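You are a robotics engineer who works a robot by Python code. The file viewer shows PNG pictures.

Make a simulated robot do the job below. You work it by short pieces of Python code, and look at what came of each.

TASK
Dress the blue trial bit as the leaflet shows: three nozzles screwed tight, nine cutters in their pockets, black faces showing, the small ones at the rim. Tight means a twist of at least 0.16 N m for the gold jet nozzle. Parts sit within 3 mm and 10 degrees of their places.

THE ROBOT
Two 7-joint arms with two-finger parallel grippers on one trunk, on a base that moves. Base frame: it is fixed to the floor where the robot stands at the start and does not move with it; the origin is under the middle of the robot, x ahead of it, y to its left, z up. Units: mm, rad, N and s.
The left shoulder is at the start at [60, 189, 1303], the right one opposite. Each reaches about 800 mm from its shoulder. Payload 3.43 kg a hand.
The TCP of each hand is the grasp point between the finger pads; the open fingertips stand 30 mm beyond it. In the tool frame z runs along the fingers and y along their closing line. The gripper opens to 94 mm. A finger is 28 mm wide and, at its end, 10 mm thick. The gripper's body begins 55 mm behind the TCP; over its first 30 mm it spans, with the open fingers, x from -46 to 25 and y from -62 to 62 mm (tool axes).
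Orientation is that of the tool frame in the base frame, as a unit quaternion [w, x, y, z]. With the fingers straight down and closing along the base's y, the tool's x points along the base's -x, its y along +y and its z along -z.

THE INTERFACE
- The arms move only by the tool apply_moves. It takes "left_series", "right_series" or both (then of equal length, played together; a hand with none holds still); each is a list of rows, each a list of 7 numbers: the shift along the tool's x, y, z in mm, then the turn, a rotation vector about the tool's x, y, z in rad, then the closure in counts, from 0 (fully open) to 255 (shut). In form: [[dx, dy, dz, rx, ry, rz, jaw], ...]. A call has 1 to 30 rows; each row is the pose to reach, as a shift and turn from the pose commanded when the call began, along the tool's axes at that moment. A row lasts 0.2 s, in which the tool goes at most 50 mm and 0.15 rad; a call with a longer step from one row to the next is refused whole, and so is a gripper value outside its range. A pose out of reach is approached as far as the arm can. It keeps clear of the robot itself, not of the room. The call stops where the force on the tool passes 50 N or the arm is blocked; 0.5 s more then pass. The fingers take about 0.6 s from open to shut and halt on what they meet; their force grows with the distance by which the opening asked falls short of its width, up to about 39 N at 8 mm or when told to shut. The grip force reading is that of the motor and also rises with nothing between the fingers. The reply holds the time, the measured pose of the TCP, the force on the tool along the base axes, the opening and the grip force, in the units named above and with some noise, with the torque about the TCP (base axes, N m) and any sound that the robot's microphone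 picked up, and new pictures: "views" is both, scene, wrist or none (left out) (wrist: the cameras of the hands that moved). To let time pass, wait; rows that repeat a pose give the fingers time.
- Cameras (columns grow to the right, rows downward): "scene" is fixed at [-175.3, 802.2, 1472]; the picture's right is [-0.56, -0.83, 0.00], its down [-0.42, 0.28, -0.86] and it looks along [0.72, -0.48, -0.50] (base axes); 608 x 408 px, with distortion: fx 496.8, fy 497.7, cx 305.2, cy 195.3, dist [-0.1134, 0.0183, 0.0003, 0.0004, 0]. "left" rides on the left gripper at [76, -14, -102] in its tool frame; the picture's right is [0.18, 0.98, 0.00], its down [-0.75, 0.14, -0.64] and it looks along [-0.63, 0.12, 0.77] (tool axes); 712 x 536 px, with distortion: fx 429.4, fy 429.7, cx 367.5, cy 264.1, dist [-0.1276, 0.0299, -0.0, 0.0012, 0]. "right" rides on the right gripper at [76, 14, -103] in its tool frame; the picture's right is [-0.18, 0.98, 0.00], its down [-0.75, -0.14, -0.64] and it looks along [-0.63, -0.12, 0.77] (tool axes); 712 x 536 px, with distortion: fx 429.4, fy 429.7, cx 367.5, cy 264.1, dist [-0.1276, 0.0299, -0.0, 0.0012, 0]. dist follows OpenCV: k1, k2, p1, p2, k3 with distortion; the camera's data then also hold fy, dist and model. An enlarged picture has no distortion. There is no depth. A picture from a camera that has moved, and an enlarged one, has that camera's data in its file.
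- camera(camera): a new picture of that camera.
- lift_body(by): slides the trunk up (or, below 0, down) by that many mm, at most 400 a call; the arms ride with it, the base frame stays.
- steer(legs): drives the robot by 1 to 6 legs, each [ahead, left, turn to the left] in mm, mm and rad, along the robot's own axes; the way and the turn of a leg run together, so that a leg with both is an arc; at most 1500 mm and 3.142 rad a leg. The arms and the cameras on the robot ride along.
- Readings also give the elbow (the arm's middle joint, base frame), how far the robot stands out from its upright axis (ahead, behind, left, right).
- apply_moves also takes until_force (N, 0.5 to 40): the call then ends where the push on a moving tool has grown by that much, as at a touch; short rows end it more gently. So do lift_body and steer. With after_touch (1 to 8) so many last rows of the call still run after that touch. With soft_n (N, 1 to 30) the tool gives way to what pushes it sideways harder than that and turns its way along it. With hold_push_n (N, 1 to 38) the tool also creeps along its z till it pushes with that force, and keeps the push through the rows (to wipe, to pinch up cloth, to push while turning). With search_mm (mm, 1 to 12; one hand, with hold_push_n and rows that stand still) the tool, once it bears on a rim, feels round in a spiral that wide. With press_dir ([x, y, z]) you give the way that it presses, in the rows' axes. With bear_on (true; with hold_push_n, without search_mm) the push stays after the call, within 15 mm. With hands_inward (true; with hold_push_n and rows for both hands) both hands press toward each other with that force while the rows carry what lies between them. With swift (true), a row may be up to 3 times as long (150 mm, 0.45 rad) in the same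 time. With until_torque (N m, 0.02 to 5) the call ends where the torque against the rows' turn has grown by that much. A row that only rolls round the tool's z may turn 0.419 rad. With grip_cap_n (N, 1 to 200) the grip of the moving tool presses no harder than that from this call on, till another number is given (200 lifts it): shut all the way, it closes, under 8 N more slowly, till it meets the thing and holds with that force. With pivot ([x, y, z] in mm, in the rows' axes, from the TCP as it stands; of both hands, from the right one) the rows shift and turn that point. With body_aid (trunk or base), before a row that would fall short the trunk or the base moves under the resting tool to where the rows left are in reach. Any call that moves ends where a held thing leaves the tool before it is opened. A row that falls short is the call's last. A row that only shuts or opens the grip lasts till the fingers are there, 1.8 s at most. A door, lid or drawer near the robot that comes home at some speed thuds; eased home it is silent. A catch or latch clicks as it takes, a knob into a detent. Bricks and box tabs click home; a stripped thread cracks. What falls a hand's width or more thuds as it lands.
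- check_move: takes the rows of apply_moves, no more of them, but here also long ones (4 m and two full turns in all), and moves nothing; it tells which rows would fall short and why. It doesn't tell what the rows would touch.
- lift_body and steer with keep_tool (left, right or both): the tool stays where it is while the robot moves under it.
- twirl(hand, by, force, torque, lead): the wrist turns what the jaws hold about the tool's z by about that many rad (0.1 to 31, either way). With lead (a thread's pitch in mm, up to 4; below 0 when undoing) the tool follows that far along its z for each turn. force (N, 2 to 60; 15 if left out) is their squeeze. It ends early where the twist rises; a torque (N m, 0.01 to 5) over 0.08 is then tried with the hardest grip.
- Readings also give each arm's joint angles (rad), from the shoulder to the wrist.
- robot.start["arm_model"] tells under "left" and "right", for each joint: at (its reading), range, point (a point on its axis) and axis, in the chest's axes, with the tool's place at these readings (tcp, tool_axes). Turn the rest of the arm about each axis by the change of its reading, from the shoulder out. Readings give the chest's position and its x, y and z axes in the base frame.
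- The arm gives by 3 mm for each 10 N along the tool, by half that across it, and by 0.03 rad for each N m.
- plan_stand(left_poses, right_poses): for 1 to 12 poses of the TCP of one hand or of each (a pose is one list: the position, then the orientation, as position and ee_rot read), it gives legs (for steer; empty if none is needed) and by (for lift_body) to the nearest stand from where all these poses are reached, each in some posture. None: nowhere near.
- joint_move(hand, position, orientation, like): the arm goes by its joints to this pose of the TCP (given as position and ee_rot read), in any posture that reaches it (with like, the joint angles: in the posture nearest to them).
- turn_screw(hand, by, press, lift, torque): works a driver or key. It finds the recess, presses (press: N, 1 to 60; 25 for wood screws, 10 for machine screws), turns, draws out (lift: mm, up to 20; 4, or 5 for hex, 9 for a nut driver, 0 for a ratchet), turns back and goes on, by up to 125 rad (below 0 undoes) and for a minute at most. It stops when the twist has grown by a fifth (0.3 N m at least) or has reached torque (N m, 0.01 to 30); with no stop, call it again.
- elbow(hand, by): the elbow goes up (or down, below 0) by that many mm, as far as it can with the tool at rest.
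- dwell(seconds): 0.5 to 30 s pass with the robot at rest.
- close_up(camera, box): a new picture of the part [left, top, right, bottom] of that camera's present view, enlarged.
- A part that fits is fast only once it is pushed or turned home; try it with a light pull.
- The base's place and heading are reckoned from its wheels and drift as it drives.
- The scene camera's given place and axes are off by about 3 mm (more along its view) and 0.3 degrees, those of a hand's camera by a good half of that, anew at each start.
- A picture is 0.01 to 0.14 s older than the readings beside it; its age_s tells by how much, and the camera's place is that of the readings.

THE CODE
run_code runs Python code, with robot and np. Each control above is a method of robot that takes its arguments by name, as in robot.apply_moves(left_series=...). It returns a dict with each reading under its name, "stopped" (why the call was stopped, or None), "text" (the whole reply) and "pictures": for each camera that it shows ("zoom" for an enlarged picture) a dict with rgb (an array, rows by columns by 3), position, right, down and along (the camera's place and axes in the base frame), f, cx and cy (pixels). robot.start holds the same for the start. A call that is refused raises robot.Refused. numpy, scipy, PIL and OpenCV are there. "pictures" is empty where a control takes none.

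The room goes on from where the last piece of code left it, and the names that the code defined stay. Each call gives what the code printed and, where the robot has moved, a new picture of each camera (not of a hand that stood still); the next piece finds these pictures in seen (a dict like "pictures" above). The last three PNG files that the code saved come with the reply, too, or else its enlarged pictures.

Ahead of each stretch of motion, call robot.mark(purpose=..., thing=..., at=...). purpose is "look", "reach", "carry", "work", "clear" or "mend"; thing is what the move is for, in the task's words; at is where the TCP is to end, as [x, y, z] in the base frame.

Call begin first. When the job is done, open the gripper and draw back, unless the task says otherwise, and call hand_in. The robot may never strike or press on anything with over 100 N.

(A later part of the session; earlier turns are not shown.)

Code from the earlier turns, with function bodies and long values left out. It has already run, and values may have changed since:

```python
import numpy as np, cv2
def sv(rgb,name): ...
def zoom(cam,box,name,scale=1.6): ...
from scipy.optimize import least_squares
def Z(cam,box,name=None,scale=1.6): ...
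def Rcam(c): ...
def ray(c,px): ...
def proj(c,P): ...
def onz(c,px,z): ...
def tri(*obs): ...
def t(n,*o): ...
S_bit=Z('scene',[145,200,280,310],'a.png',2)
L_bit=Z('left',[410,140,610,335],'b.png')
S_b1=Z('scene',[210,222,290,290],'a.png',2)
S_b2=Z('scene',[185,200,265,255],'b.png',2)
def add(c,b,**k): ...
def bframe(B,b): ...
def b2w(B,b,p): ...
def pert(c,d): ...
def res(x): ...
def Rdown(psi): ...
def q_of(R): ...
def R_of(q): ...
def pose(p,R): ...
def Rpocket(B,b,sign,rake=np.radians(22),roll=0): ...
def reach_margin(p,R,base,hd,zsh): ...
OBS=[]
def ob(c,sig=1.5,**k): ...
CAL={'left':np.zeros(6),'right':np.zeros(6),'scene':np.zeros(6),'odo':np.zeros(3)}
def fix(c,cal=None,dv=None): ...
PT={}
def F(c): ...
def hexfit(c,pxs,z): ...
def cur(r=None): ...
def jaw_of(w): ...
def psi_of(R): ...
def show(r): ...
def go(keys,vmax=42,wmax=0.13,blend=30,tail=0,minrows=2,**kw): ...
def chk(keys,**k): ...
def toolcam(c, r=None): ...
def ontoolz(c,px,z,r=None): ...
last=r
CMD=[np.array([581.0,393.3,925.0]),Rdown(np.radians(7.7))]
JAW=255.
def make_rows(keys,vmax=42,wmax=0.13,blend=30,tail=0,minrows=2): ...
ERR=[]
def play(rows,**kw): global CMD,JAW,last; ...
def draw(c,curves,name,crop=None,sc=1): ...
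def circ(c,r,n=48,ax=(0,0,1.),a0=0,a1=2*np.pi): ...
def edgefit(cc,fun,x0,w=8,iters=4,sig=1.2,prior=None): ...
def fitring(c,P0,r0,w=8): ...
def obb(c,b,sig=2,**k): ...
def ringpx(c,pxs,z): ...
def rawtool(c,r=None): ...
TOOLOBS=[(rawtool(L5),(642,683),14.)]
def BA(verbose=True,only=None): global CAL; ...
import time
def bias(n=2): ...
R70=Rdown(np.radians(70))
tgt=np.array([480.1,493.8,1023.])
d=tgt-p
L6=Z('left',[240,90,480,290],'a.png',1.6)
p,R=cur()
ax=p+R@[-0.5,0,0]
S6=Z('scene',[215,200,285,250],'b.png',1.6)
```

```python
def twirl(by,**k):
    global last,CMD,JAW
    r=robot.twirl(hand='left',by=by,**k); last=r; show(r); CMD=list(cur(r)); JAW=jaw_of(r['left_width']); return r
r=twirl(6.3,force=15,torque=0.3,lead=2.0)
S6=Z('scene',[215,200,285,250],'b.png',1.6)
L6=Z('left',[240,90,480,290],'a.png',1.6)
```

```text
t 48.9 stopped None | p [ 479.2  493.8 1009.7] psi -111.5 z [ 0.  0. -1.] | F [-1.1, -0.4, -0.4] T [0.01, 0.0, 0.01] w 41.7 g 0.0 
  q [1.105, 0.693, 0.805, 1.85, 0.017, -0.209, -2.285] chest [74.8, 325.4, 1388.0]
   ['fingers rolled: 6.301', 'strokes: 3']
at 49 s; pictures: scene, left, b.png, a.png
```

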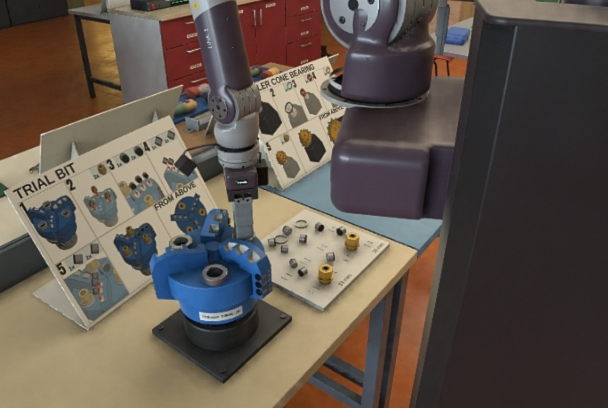

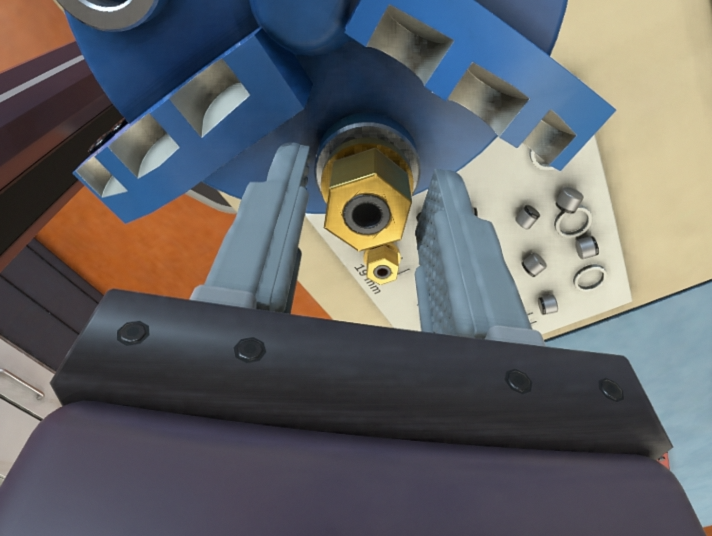

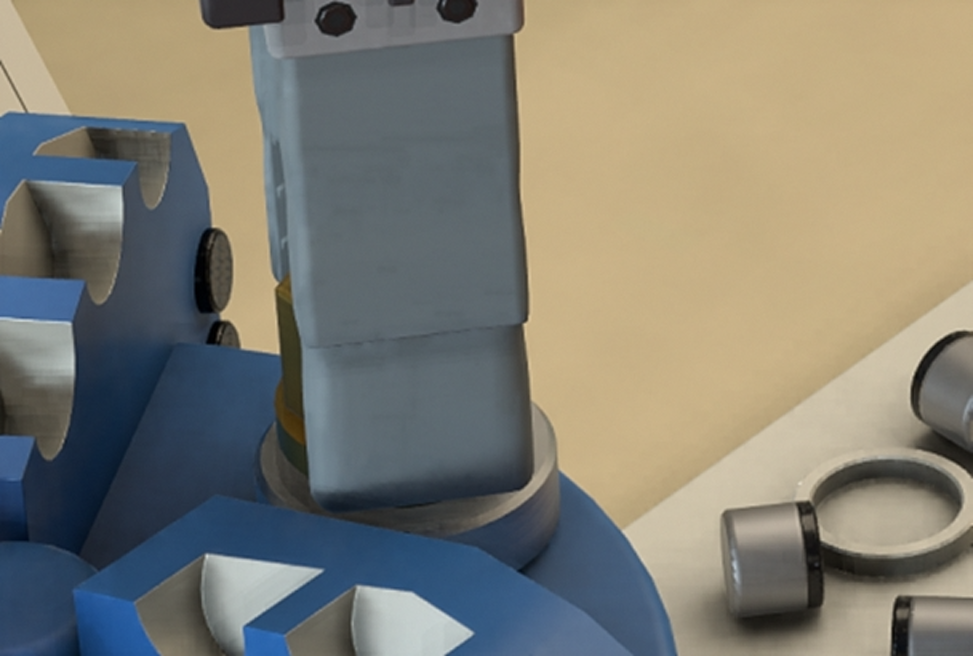

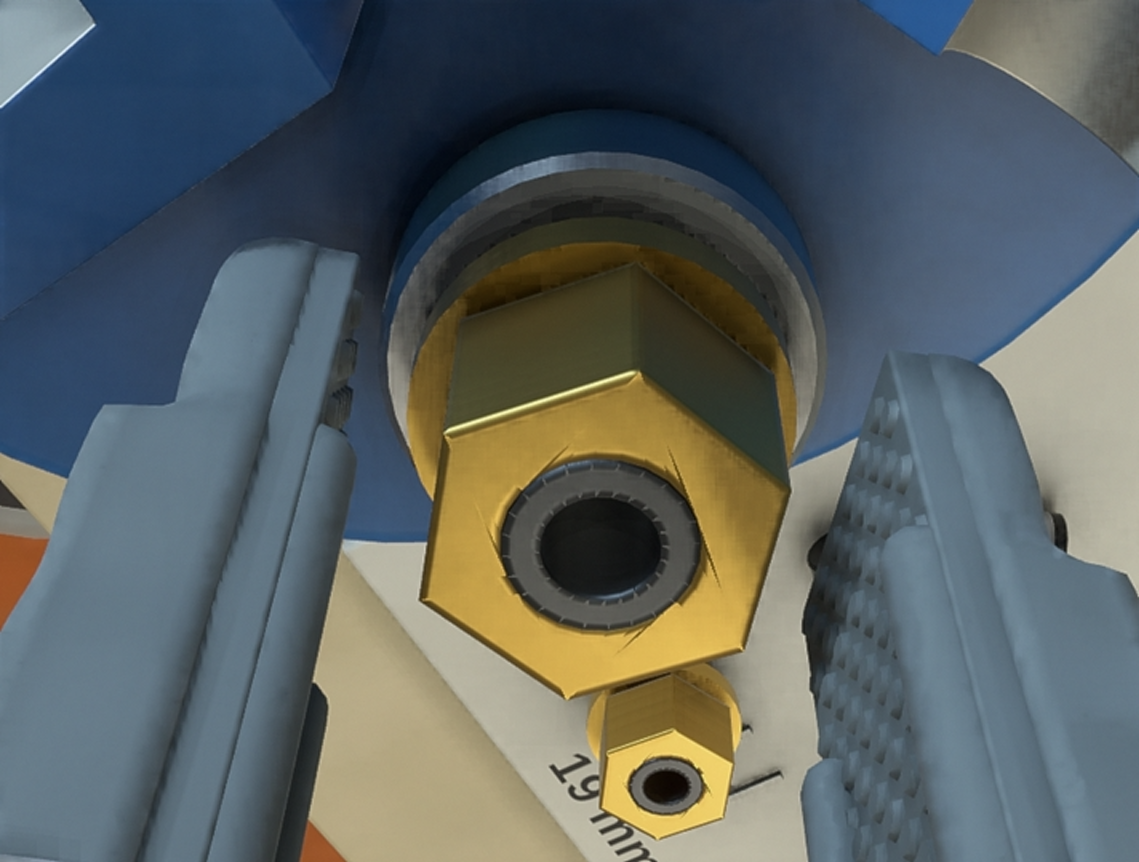

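```python
r6=last
L6a=Z('left',[60,15,320,230],'a.png',1.7)
L6b=Z('left',[335,0,625,185],'b.png',1.7)
L6c=Z('left',[480,140,650,345],'c.png',1.4)
```

```text
at 49 s; pictures: a.png, b.png, c.png
```

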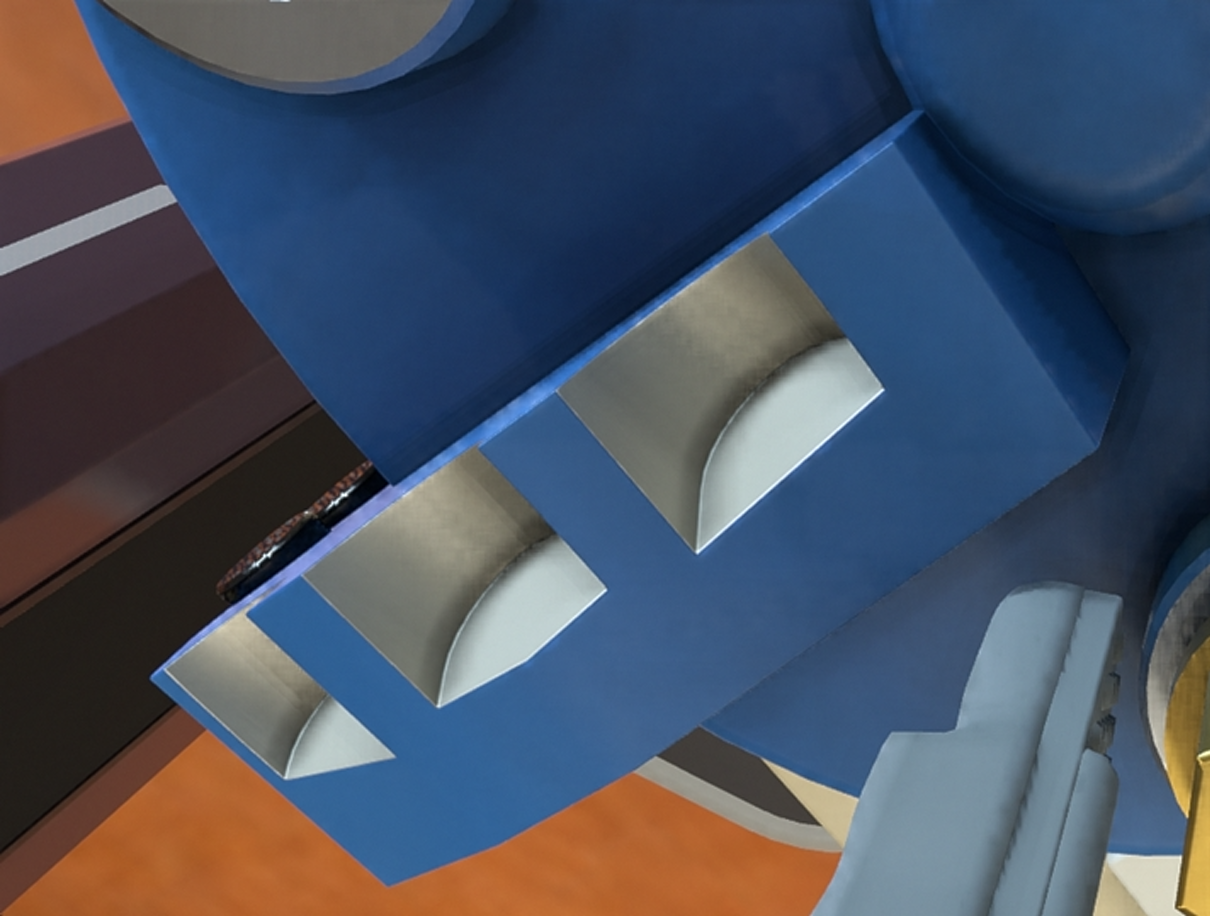

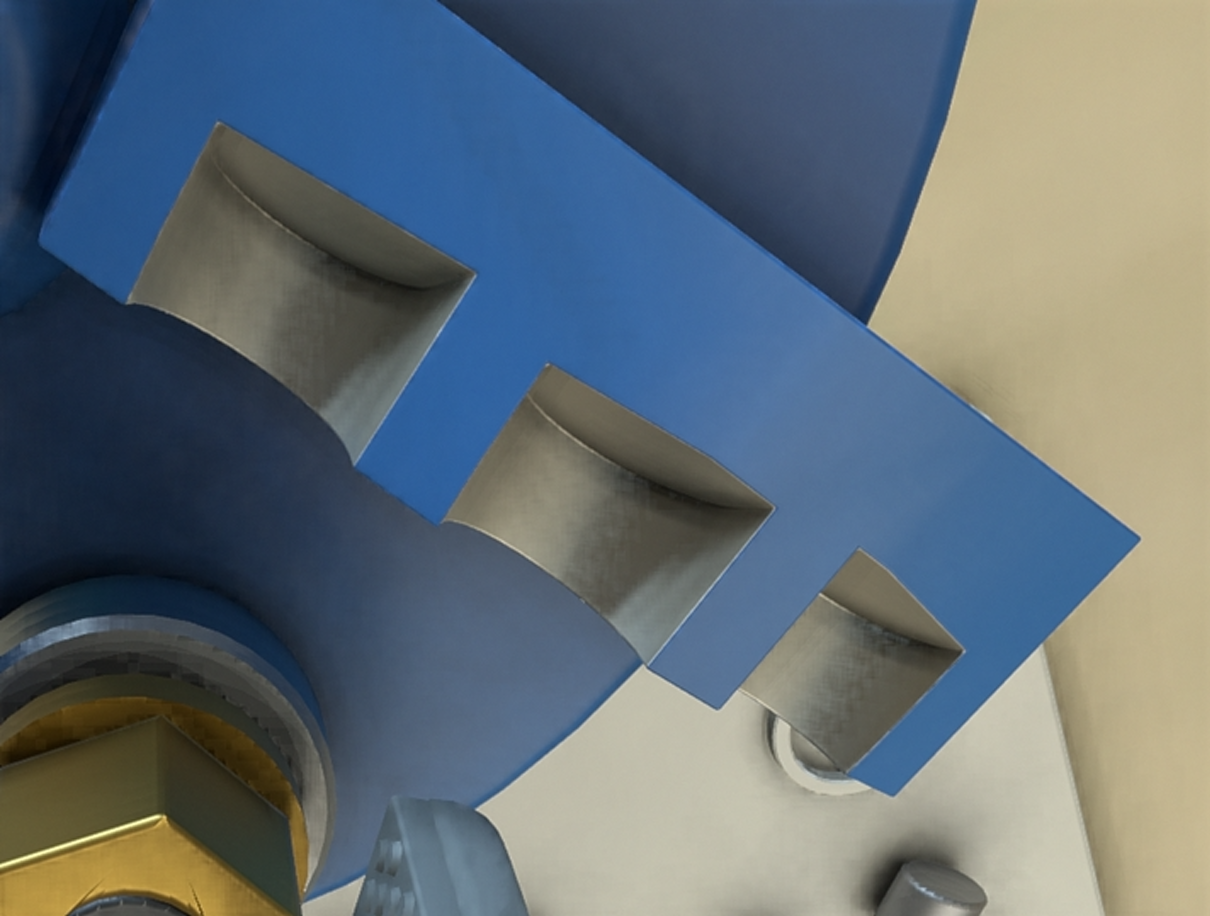

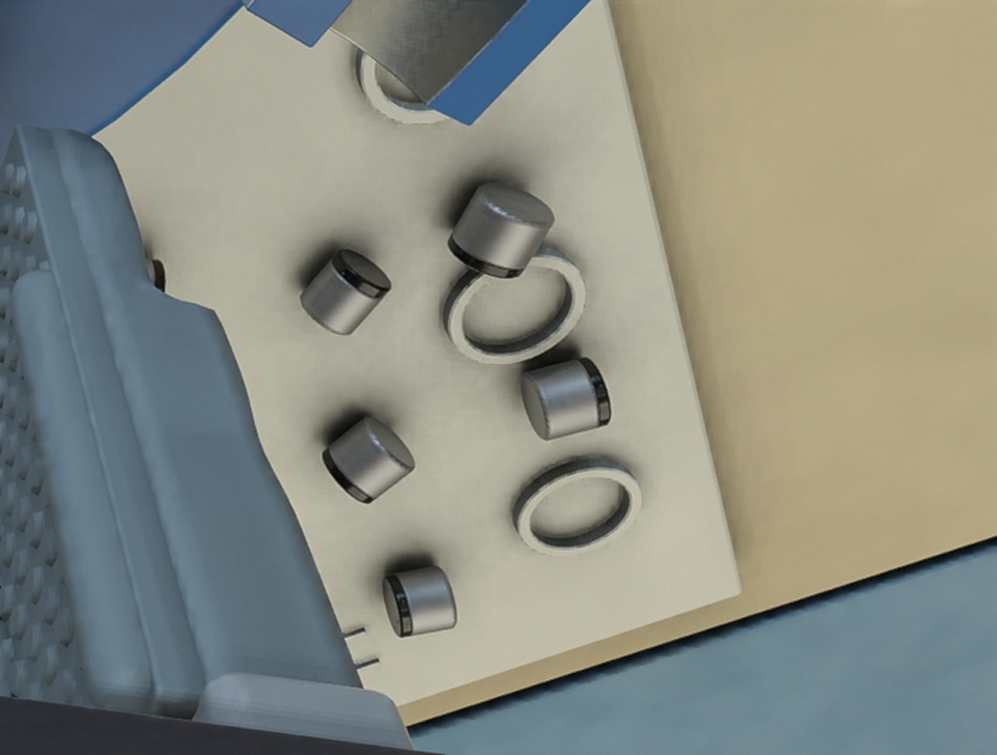

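```python
obb(L6a,0,2.5,F0=(896,141),B0=(1098,447),P1fi=(768,234),P1bi=(884,390),P1bo=(697,553),P1fo=(556,391),P2fi=(479,447),P2bi=(606,590),P2bo=(439,707),P2fo=(303,574),P3fi=(247,613),P3bi=(395,758),P3bo=(286,779),P3fo=(164,670),FO=(150,679),BO=(390,885))
obb(L6b,1,2.5,F0=(39,241),P1fi=(127,303),P1bi=(219,122),P1bo=(476,273),P1fo=(354,467),P2fi=(439,525),P2bi=(548,364),P2bo=(775,508),P2fo=(648,667),P3fi=(719,710),P3bi=(860,548),P3bo=(963,651),P3fo=(846,773),FO=(893,797),BO=(1140,538))
ob(L6c,2,FR=(741,593),r1=(578,510),r2=(515,310)); ob(L6c,3,c4=(346,291),c5=(501,230),c6=(368,459),c7=(566,398),c8=(420,601))
ob(L6,2,nA=(666,785))
r=twirl(22,force=15,torque=0.3,lead=2.0)
S7=Z('scene',[215,200,285,250],'b.png',1.6)
L7=Z('left',[240,90,480,290],'a.png',1.6); r7=last
```

```text
t 101.2 stopped the twist at the wrist rose to the torque asked for | p [ 478.   494.3 1007.2] psi -56.3 z [-0.  0. -1.] | F [0.6, 0.4, 0.3] T [-0.01, 0.01, -0.01] w 42.6 g 0.1 
  q [1.105, 0.623, 0.929, 1.752, 0.033, -0.162, -1.333] chest [74.7, 325.4, 1388.0]
   ['fingers rolled: 12.078', 'strokes: 6', 'stopped: the twist at the wrist rose to the torque asked for']
at 101 s; pictures: scene, left, b.png, a.png
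```

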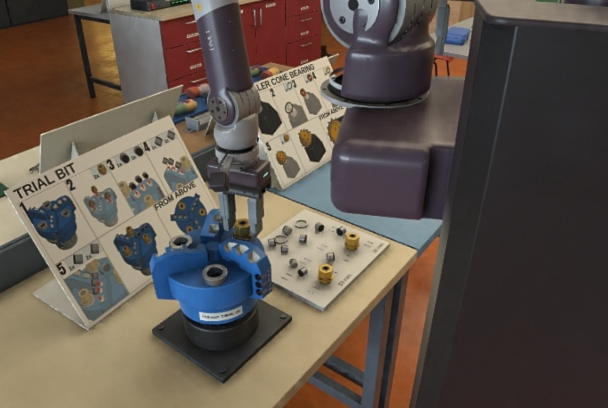

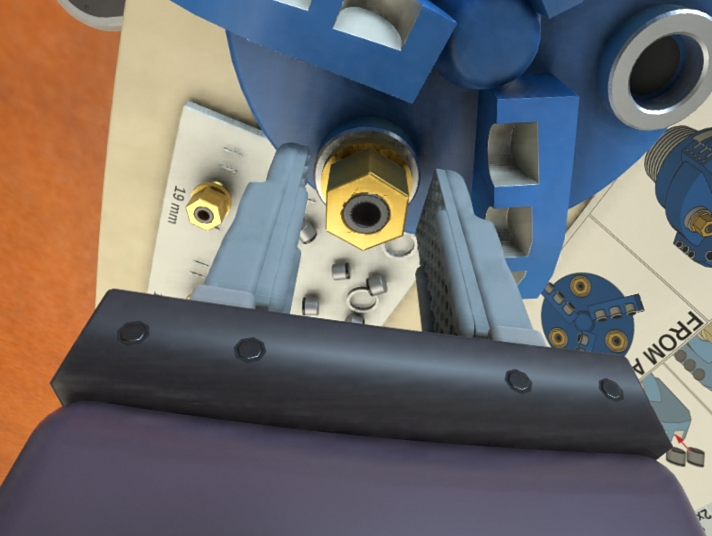

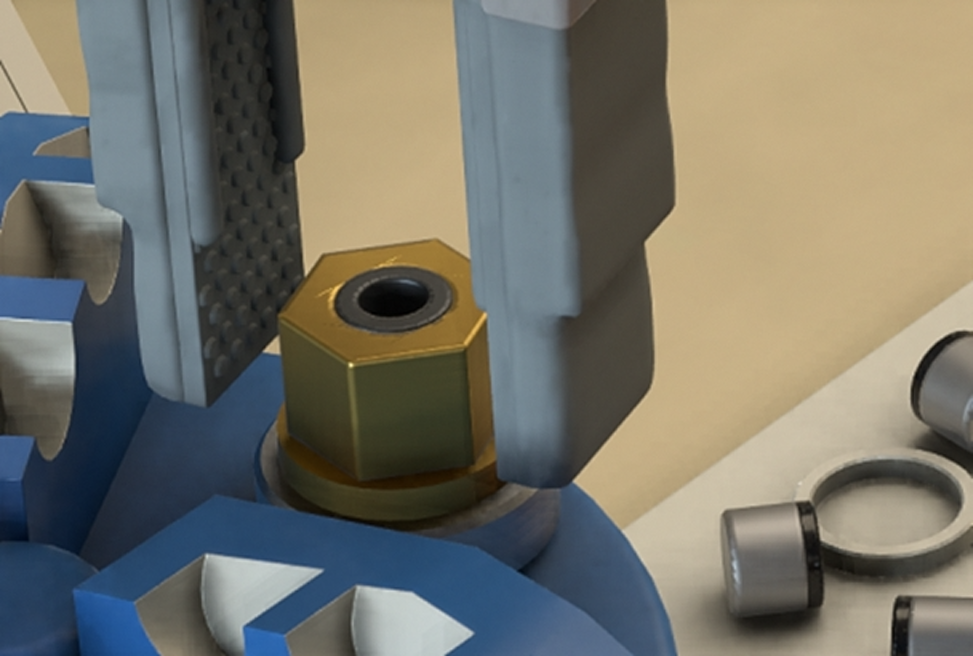

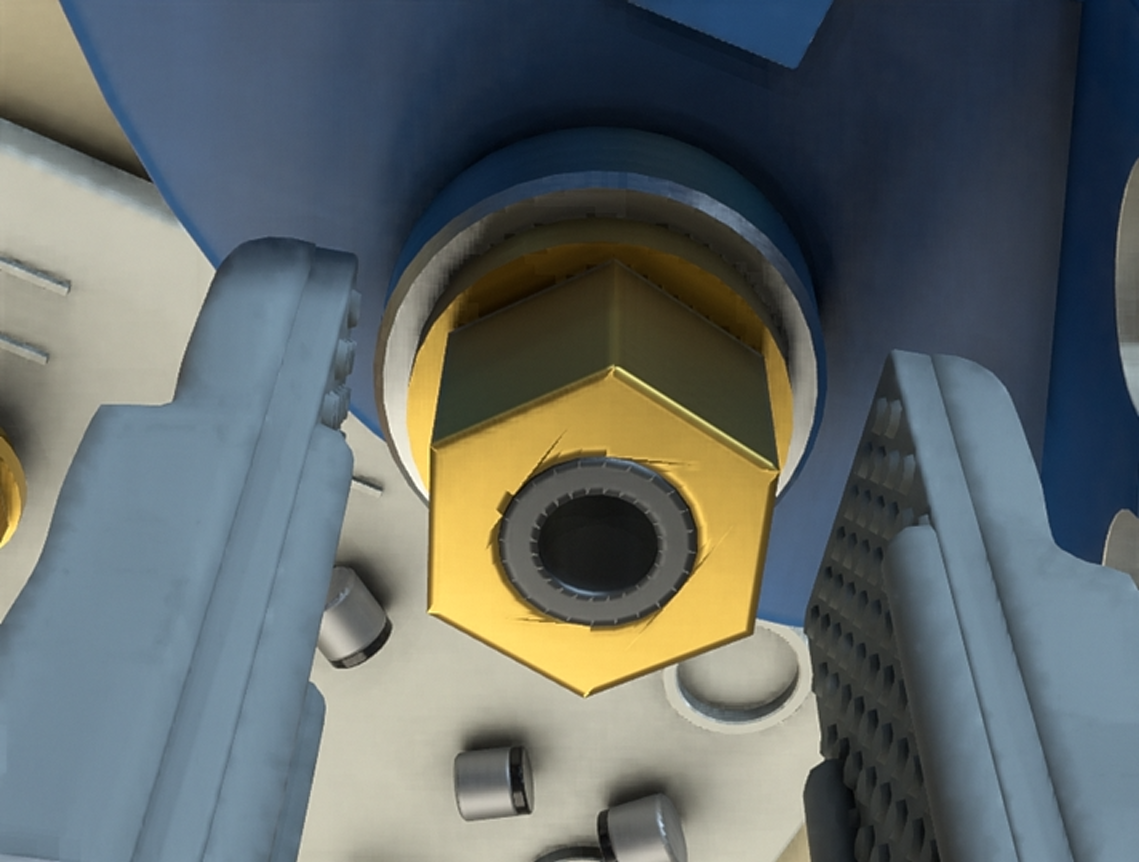

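```python
L7a=Z('left',[470,0,712,250],'a.png',1.7)
L7b=Z('left',[150,0,470,240],'b.png',1.7)
```

```text
at 101 s; pictures: a.png, b.png
```

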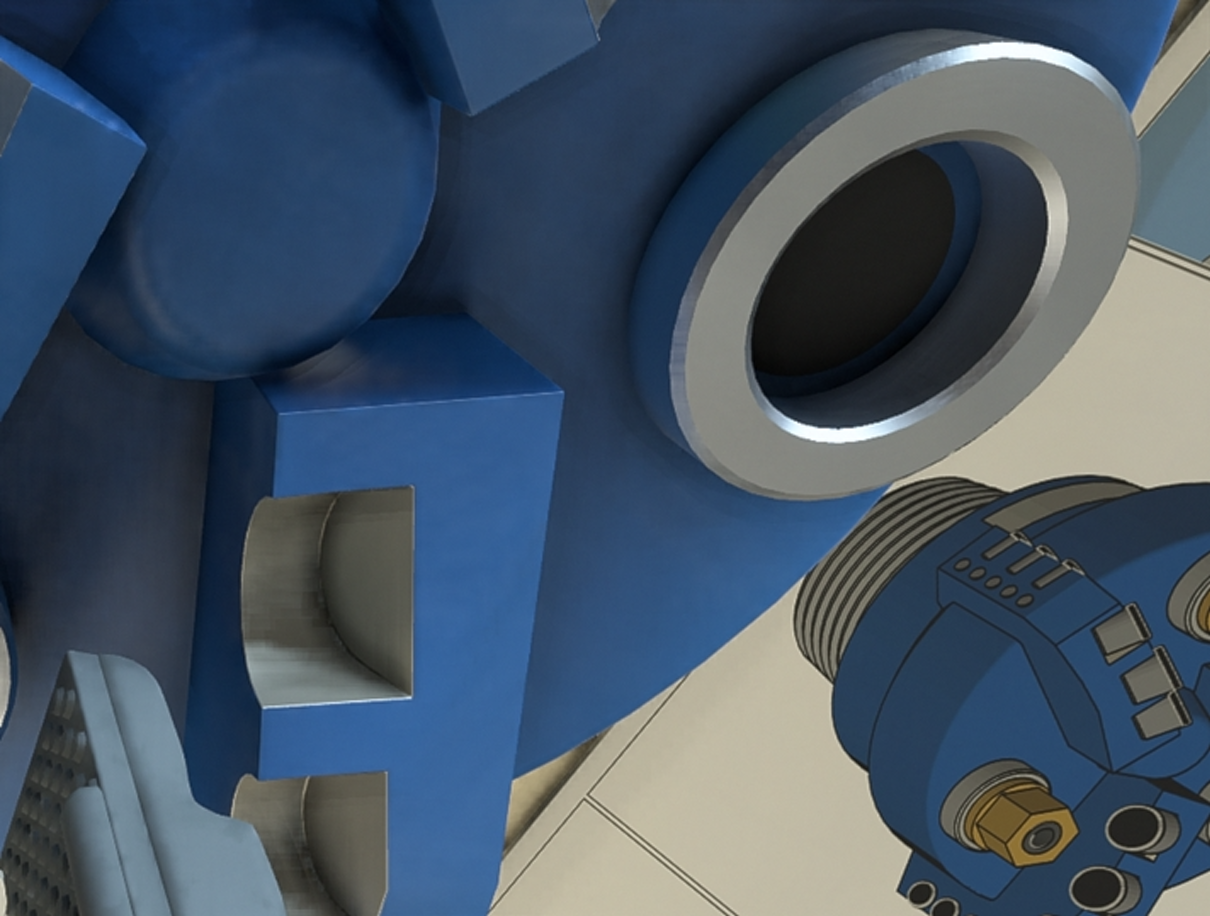

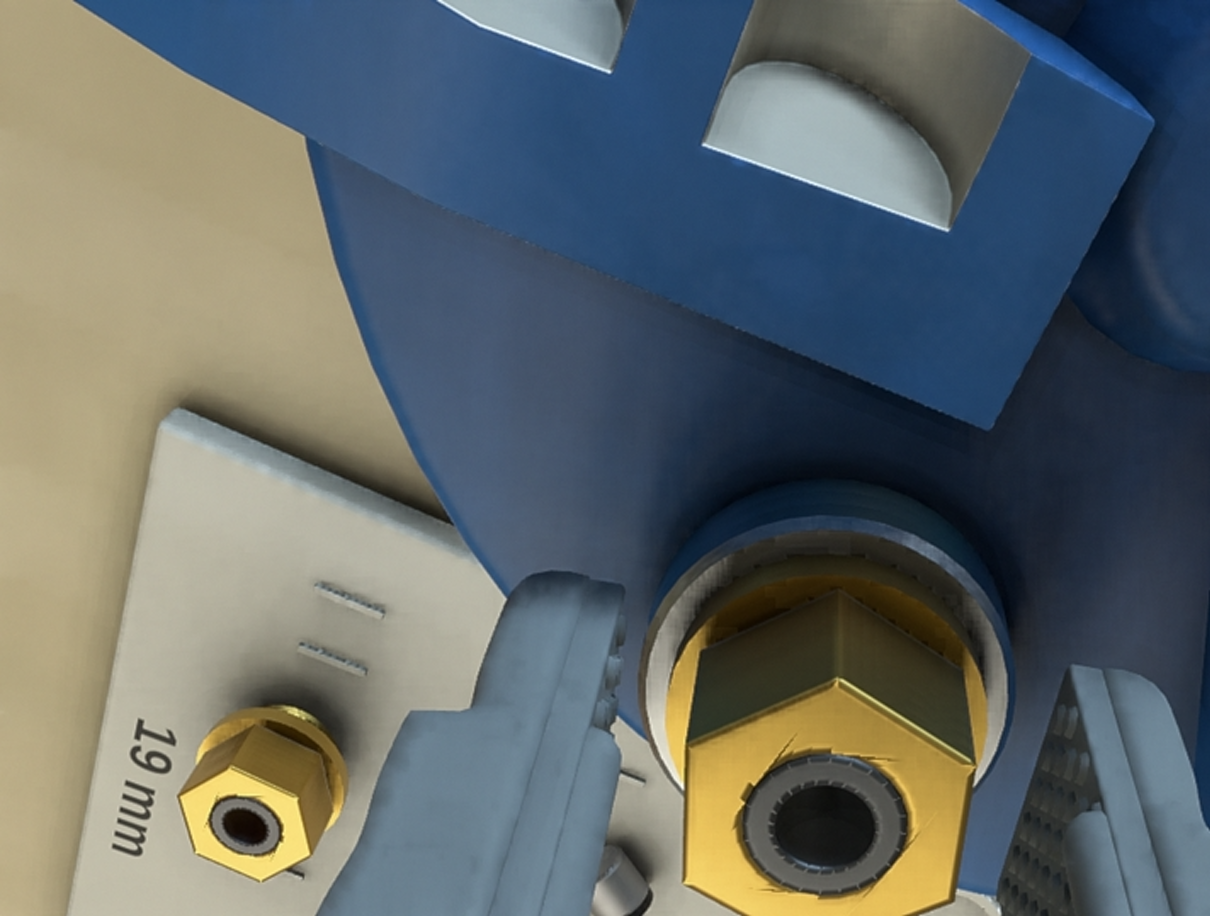

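```python
obb(L7a,1,2.5,F0=(278,413),B0=(563,392),P1fi=(273,497),P1bi=(414,486),P1bo=(412,698),P1fo=(261,707),P2fi=(258,779),P2bi=(386,772))
obb(L7a,0,2.5,F0=(146,149)); obb(L7a,2,2.5,F0=(471,116),P1fi=(599,39))
obb(L7b,0,2.5,F0=(1154,121),B0=(990,430),P1fi=(1031,55),P1bi=(949,231),P1bo=(703,145),P2bi=(611,72))
ob(L7b,2,nA=(246,826),NL=(160,425))
ob(L7a,3,H2=ringpx(L7a,[(746,340),(1067,215),(965,130),(840,443),(830,195),(1000,365)],967.6)); ringpx(L7a,[(685,370),(1138,180),(1010,56),(820,496),(830,140)],967.6)
ob(S_bit,2.5,H2=(378,308)); ob(S_b1,2.5,H0=(184,604)); ob(S_b2,2.5,H1=(893,509))
ob(L7,2,N1=(598,542)); ob(S7,2,N1=(394,298))
OBS[:]=[o for o in OBS if not (o[0] is L_bit and o[1]=='H0')]
def BA(verbose=True,only=None):
    global CAL
    cnt={}
    for o in OBS: cnt[o[1]]=cnt.get(o[1],0)+1
    nm=sorted(n for n in cnt if cnt[n]>1); ix={n:i for i,n in enumerate(nm)}
    views=[]
    for o in OBS:
        if not any(o[0] is v for v in views): views.append(o[0])
    keys=[(v['cam'],tuple(np.round(v['position'],0))) for v in views]; uk=sorted(set(keys))
    grp=[[o for o in OBS if o[0] is v and o[1] in ix] for v in views]
    gi=[np.array([ix[o[1]] for o in g],int) for g in grp]; gp=[np.array([o[2] for o in g]) for g in grp]; gs=[np.array([o[3] for o in g]) for g in grp]
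    for n in nm:
        if n not in PT: PT[n]=tri(*[(fix(o[0]),o[2]) for o in OBS if o[1]==n])[0]
    lite=[{k:v for k,v in c.items() if k!='rgb'} for c in views]; n0=21+6*len(uk)
    def un(x): return {'left':x[:6],'right':x[6:12],'scene':x[12:18],'odo':x[18:21]}, x[21:n0].reshape(-1,6), x[n0:].reshape(-1,3)
    def f(x):
        cal,dv,P=un(x); out=[]
        for v,k,i,p,s in zip(lite,keys,gi,gp,gs):
            if len(i): out.append(((proj(fix(v,cal,dv[uk.index(k)]),P[i])-p)/s[:,None]).ravel())
        h=np.array([1.2,1.2,2,.002,.002,.002])
        out+=[cal['left']/h,cal['right']/h,cal['scene']/[2.5,2.5,4,.004,.004,.004],cal['odo']/[6,6,.015],(dv/[.3,.3,.3,.0015,.0015,.0015]).ravel()]
        out+=[[onz(pert(c,cal['left']),px,z)[1]/0.2] for c,px,z in TOOLOBS]
        return np.concatenate(out)
    rowp=np.concatenate([np.repeat(i,2) for i in gi]); rowv=np.concatenate([[uk.index(k)]*(2*len(i)) for k,i in zip(keys,gi)]).astype(int); m=len(rowp)
    def jac(x):
        f0=f(x); J=np.zeros((len(f0),len(x))); e=1e-5
        for k in range(21):
            y=x.copy(); y[k]+=e; J[:,k]=(f(y)-f0)/e
        for k in range(6):
            y=x.copy(); y[21+k:n0:6]+=e; d=(f(y)-f0)/e; J[np.arange(m),21+6*rowv+k]=d[:m]
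            for u in range(len(uk)): J[m+21+6*u+k,21+6*u+k]=d[m+21+6*u+k]
        for k in range(3):
            y=x.copy(); y[n0+k::3]+=e; d=(f(y)-f0)/e; J[np.arange(m),n0+3*rowp+k]=d[:m]
        return J
    x0=np.concatenate([CAL['left'],CAL['right'],CAL['scene'],CAL['odo'],np.zeros(6*len(uk))]+[PT[n] for n in nm])
    s=least_squares(f,x0,jac=jac,x_scale='jac',loss='soft_l1',f_scale=2,max_nfev=20); cal,dv,P=un(s.x); CAL={k:v.copy() for k,v in cal.items()}
    C=np.linalg.inv(s.jac.T@s.jac); sd=np.sqrt(np.diag(C))
    for n,p in zip(nm,P): PT[n]=p.copy()
    for v,k in zip(views,keys): v['dv']=dv[uk.index(k)].copy()
    if verbose:
        print('cost',s.cost,'n',len(s.fun))
        for k,v in CAL.items(): print(k,v[:-3] if k!='odo' else v[:2],np.degrees(v[-3:] if k!='odo' else v[2]))
        print('left sd',sd[:3],np.degrees(sd[3:6]))
        for n,p,e in zip(nm,P,sd[n0:].reshape(-1,3)):
            if only is None or n.startswith(only): print(n,p,e)
        print('max dv',np.abs(dv[:,:3]).max(),np.degrees(np.abs(dv[:,3:]).max()))
    for v,g in zip(views,grp):
        for o in g:
            e=proj(fix(v,None,v['dv']),PT[o[1]])-o[2]
            if np.abs(e).max()>2.5*o[3]: print('resid',v['cam'],np.round(v['position']),o[1],e)
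t0=time.time(); BA(); print(time.time()-t0)
```

```text
ring [525.18 596.85  14.1 ] [-0.02 -0.15  0.07 -0.05  0.01  0.14]
ring [525.56 596.95  19.56] [ 0.35 -0.07  0.44 -0.13 -0.58]
cost 52.90862842480348 n 516
left [ 1.1   1.73 -2.35] [ 0.08 -0.1  -0.27]
right [1.05 0.32 2.64] [0.06 0.01 0.05]
scene [-2.06 -1.35 -4.93] [-0.42 -0.01  0.17]
odo [1.58 0.04] 0.11282095481072534
left sd [0.28 0.91 1.11] [0.07 0.08 0.09]
FL [633.8  454.43 792.71] [0.77 0.52 1.95]
FR [721.91 201.69 792.3 ] [0.93 0.78 1.82]
H0 [414.04 582.06 969.18] [0.49 0.49 1.48]
H1 [480.8  493.7  968.73] [0.4  0.34 1.49]
H2 [524.96 595.97 967.89] [0.81 0.52 1.71]
N1 [480.64 494.12 993.52] [0.44 0.39 1.52]
NL [400.12 373.16 792.23] [0.5  0.51 1.66]
NR [488.67 119.45 791.27] [0.77 0.85 1.94]
b0B0 [467.27 527.87 982.94] [0.31 0.33 1.48]
b0BO [387.73 500.39 984.78] [0.47 0.4  1.46]
b0F0 [458.94 552.08 982.92] [0.31 0.34 1.47]
b0FG [371.55 521.86 968.84] [0.51 0.44 1.48]
b0FO [379.07 524.49 984.9 ] [0.46 0.39 1.45]
b0P1bi [452.71 536.31 985.98] [0.32 0.33 1.47]
b0P1bo [434.88 528.23 990.79] [0.33 0.33 1.45]
b0P1fi [448.35 548.43 985.89] [0.32 0.35 1.46]
b0P1fo [429.95 542.03 990.76] [0.36 0.36 1.45]
b0P2bi [427.3  527.41 992.7 ] [0.34 0.33 1.45]
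b0P2bo [409.09 520.7  993.63] [0.39 0.35 1.44]
b0P2fi [423.1  539.7  992.61] [0.37 0.36 1.45]
b0P2fo [404.61 533.36 993.47] [0.41 0.37 1.44]
b0P3bi [402.16 516.63 992.7 ] [0.41 0.36 1.45]
b0P3bo [385.71 513.5  985.83] [0.44 0.37 1.45]
b0P3fi [397.53 530.82 992.68] [0.42 0.38 1.45]
b0P3fo [381.84 525.46 985.98] [0.46 0.39 1.45]
b1B0 [501.46 566.7  982.75] [0.53 0.38 1.53]
b1BO [564.85 511.51 985.17] [0.38 0.31 1.47]
b1F0 [484.51 547.43 982.95] [0.31 0.34 1.47]
b1FO [548.06 492.26 985.32] [0.34 0.3  1.47]
b1P1bi [498.3  552.56 984.97] [0.32 0.34 1.47]
b1P1bo [514.14 541.13 990.12] [0.33 0.32 1.47]
b1P1fi [490.   542.73 984.85] [0.31 0.33 1.47]
b1P1fo [504.57 529.89 990.  ] [0.31 0.32 1.46]
b1P2bi [518.52 534.87 991.83] [0.33 0.32 1.47]
b1P2bo [533.78 522.85 994.43] [0.36 0.34 1.48]
b1P2fi [510.26 525.12 991.58] [0.32 0.31 1.46]
b1P2fo [524.91 512.25 994.29] [0.3  0.3  1.45]
b1P3bi [540.31 518.39 993.56] [0.33 0.3  1.46]
b1P3bo [551.29 505.86 987.84] [0.35 0.31 1.47]
b1P3fi [530.58 507.38 993.51] [0.31 0.29 1.45]
b1P3fo [542.87 496.73 987.88] [0.33 0.29 1.46]
b2F0 [475.85 571.95 982.98] [0.42 0.39 1.49]
b2P1fi [477.34 581.1  985.32] [0.42 0.41 1.49]
bolt [576.41 506.26 797.96] [0.82 1.12 2.55]
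c1 [513.18 274.38 802.5 ] [0.73 0.61 1.95]
c2 [506.74 351.99 800.71] [0.7  0.61 1.96]
c3 [541.36 352.9  801.39] [0.78 0.62 2.  ]
c4 [595.43 341.62 800.93] [0.65 0.51 1.8 ]
c5 [630.79 354.1  803.1 ] [0.75 0.56 1.81]
c6 [604.   285.39 802.29] [0.72 0.62 1.85]
c7 [653.74 297.43 802.67] [0.86 0.63 1.87]
c8 [622.09 226.37 802.42] [0.81 0.77 1.87]
c9 [579.23 193.58 802.05] [0.94 0.79 2.03]
nA [461.6  325.18 828.47] [0.48 0.47 1.62]
nB [580.48 392.55 829.52] [0.48 0.37 1.65]
nC [519.95 208.23 828.99] [0.67 0.66 1.82]
r1 [665.8  249.8  796.65] [0.77 0.66 1.78]
r2 [639.21 325.06 797.22] [0.66 0.5  1.74]
r3 [614.4  400.83 794.45] [0.96 0.49 2.51]
st1 [377.63 503.12 960.99] [0.83 0.61 1.73]
st5 [377.86 502.99 920.76] [0.86 0.64 1.82]
max dv 0.5633052945729539 0.11764181910900703
4.274319648742676
at 101 s; pictures: none, as the robot has not moved
```

```python
print(hexfit(L7b,[(231,766),(297,797),(311,859),(262,881),(194,850),(179,793)],PT['nA'][2]))
p,R=cur(); RA=Rdown(np.radians(12.7-60)); gA=PT['nA']+[0,0,13]
robot.mark(purpose='reach',thing='second gold nozzle',at=gA.round(1).tolist())
r=go([(p+[0,0,50],R,jaw_of(45)),([470,400,1040],RA,jaw_of(45)),(gA+[0,0,110],RA,jaw_of(45)),(gA+[0,0,28],RA,jaw_of(45))],blend=25)
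L8=Z('left',[200,20,540,290],'a.png',1.7); r8=last
```

```text
(array([461.39, 324.98, 828.47]), array([15.36, 15.21, 15.64, 15.34, 15.17, 15.33]), np.float64(11.931591196204737))
t 103.6 stopped None | p [462.3 323.  870.6] psi -47.2 z [ 0.  0. -1.] | F [0.2, -0.3, -0.4] T [0.01, 0.0, 0.0] w 45.2 g 0.1 
  q [0.375, 1.126, 0.976, 1.281, 0.019, -0.243, -0.435] chest [74.8, 323.6, 1388.3]
   ["left joints allow a turn about the tool's z of: [2.443, -3.316]"]
  err [ 0.7  -2.18  1.13] [ 0.21 -0.09  0.12]
at 104 s; pictures: scene, left, a.png
```

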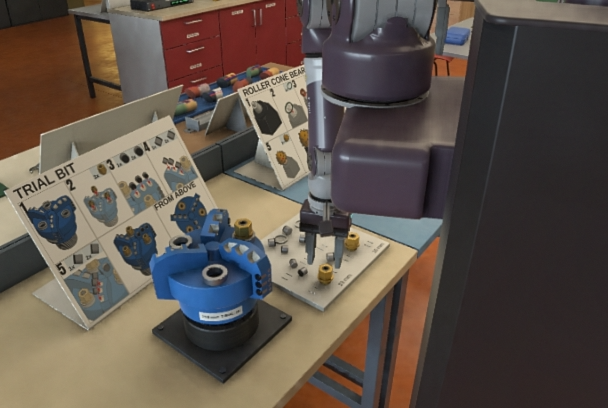

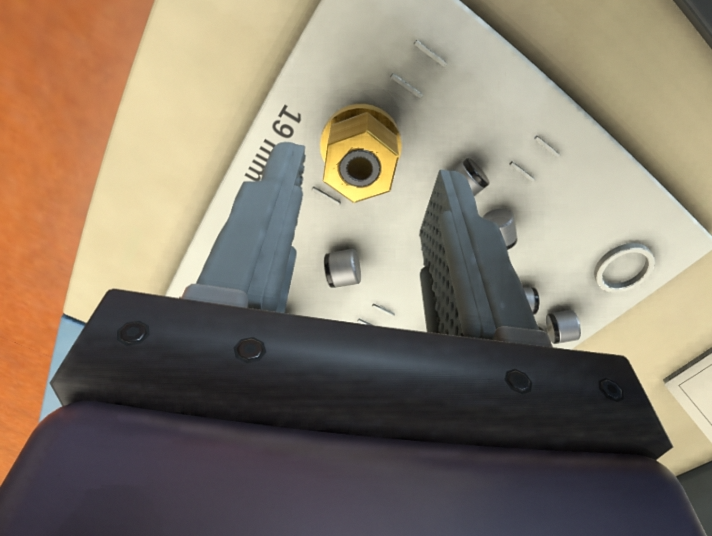

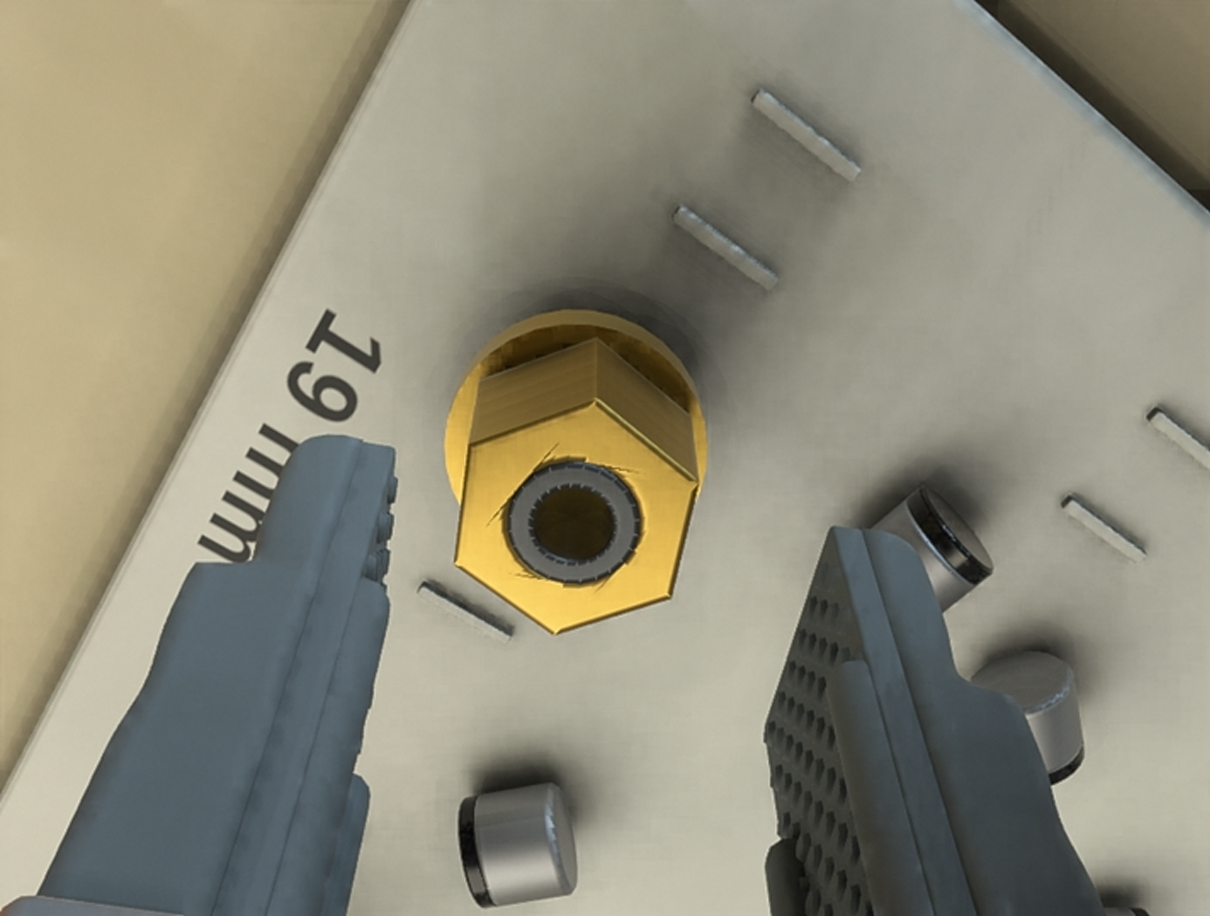

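```python
print(onz(F(L8),(574,522),828.5),PT['nA'])
print(hexfit(L8,[(470,446),(596,399),(698,484),(671,598),(555,634),(456,565)],828.5))
p,R=cur(); print('in tool',R.T@(onz(F(L8),(574,522),828.5)-p))
L8b=Z('left',[430,110,712,360],'b.png',1.6)
```

```text
[461.06 325.96 828.5 ] [461.6  325.18 828.47]
(array([461.36, 325.79, 828.5 ]), array([15.08, 15.3 , 15.06, 15.14, 15.04, 15.1 ]), np.float64(13.640120226765905))
in tool [ 2.94  0.95 42.11]
at 104 s; pictures: b.png
```

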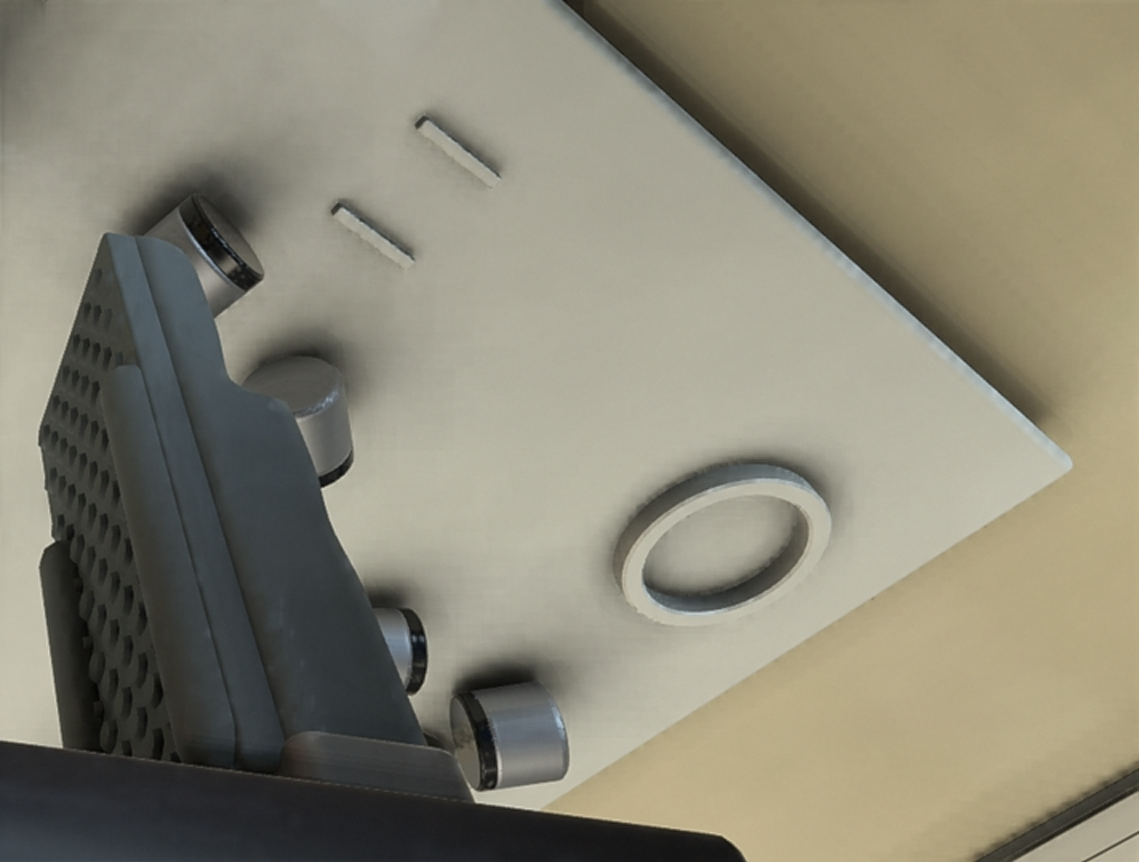

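```python
ob(L8,2,nA=(574,522)); ob(L8,4,c1=(518,845)); ob(L8b,2,FL=(1073,464),r3=(726,551)); ob(L8b,4,c5=(509,735))
RA=Rdown(np.radians(13.2-60))
rows=make_rows([([461.2,326.3,841.5],RA,jaw_of(40))],vmax=18)
rows+=[rows[-1][:6]+[255.]]
r=play(rows); r9=last
L9=Z('left',[240,90,480,290],'a.png',1.6)
```

```text
t 105.2 stopped None | p [463.9 325.5 841.8] psi -46.8 z [ 0.  0. -1.] | F [0.1, -0.5, 0.1] T [-0.03, -0.01, 0.02] w 26.2 g 38.8 
  q [0.389, 1.251, 0.941, 1.178, 0.0, -0.227, -0.421] chest [74.6, 323.5, 1388.2]
   ["left joints allow a turn about the tool's z of: [2.443, -3.316]"]
  err [ 2.7 -0.8  0.3] [-0.    0.    0.03]
at 105 s; pictures: scene, left, a.png
```

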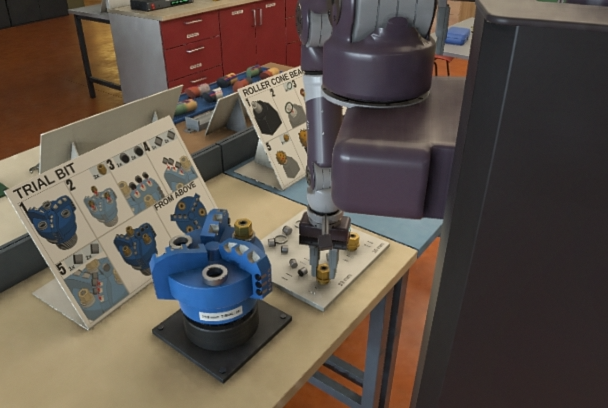

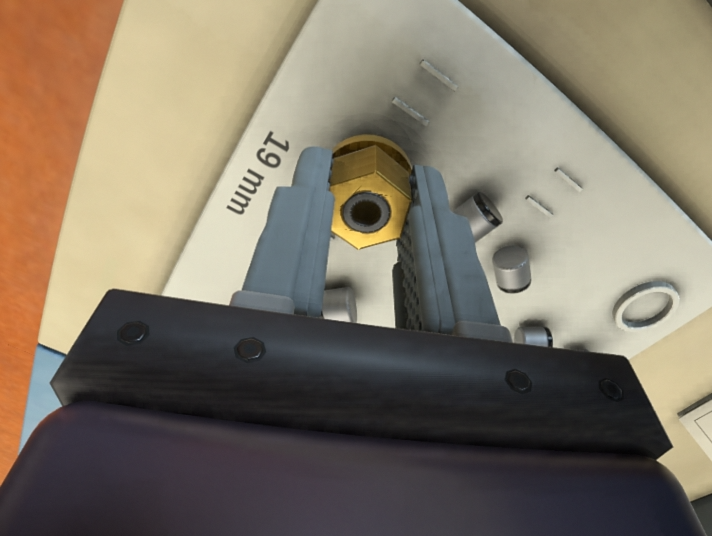

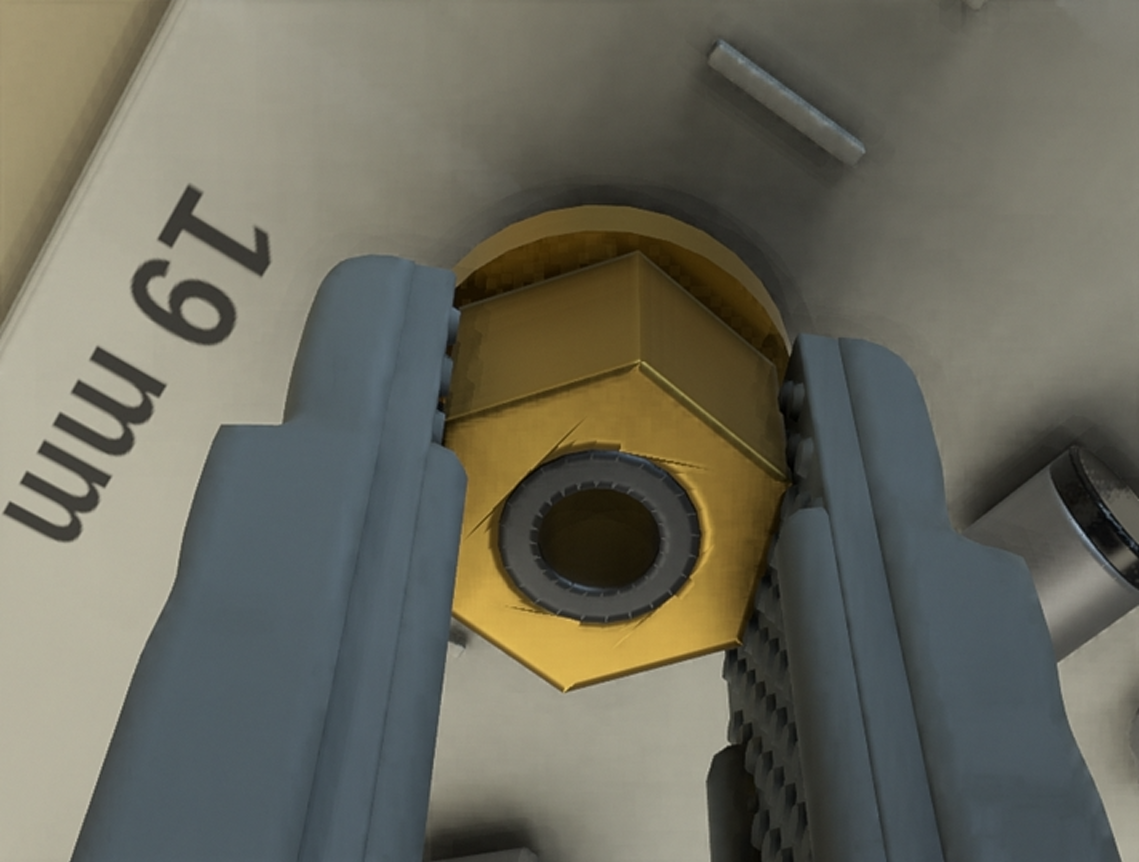

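```python
hA=ontoolz(L9,(600,536),13.3); print('in hand',hA)
TOOLOBS.append((rawtool(L9),(600,536),13.3))
Rh=Rdown(np.radians(-25)); tg=PT['H0']-Rh@[hA[0],0,0]
robot.mark(purpose='carry',thing='second gold nozzle',at=[round(tg[0],1),round(tg[1],1),1012])
r=go([([462,335,1000],RA,255),([445,440,1085],Rdown(np.radians(-38)),255),([tg[0],tg[1],1080],Rh,255)],blend=40); r10=last
L10=Z('left',[150,0,560,290],'a.png',1.7)
```

```text
in hand [ 2.41  1.29 13.3 ]
t 108.2 stopped None | p [ 416.9  578.8 1080.2] psi -24.8 z [ 0.  0. -1.] | F [-0.1, 0.8, -0.1] T [0.02, -0.01, -0.01] w 26.2 g 39.0 
  q [1.557, 0.344, 0.888, 1.97, -0.005, -0.068, -1.203] chest [74.2, 324.2, 1388.8]
   ["left joints allow a turn about the tool's z of: [4.538, -6.283]"]
  err [ 0.67 -2.24  0.2 ] [ 0.2  -0.16  0.18]
at 108 s; pictures: scene, left, a.png
```

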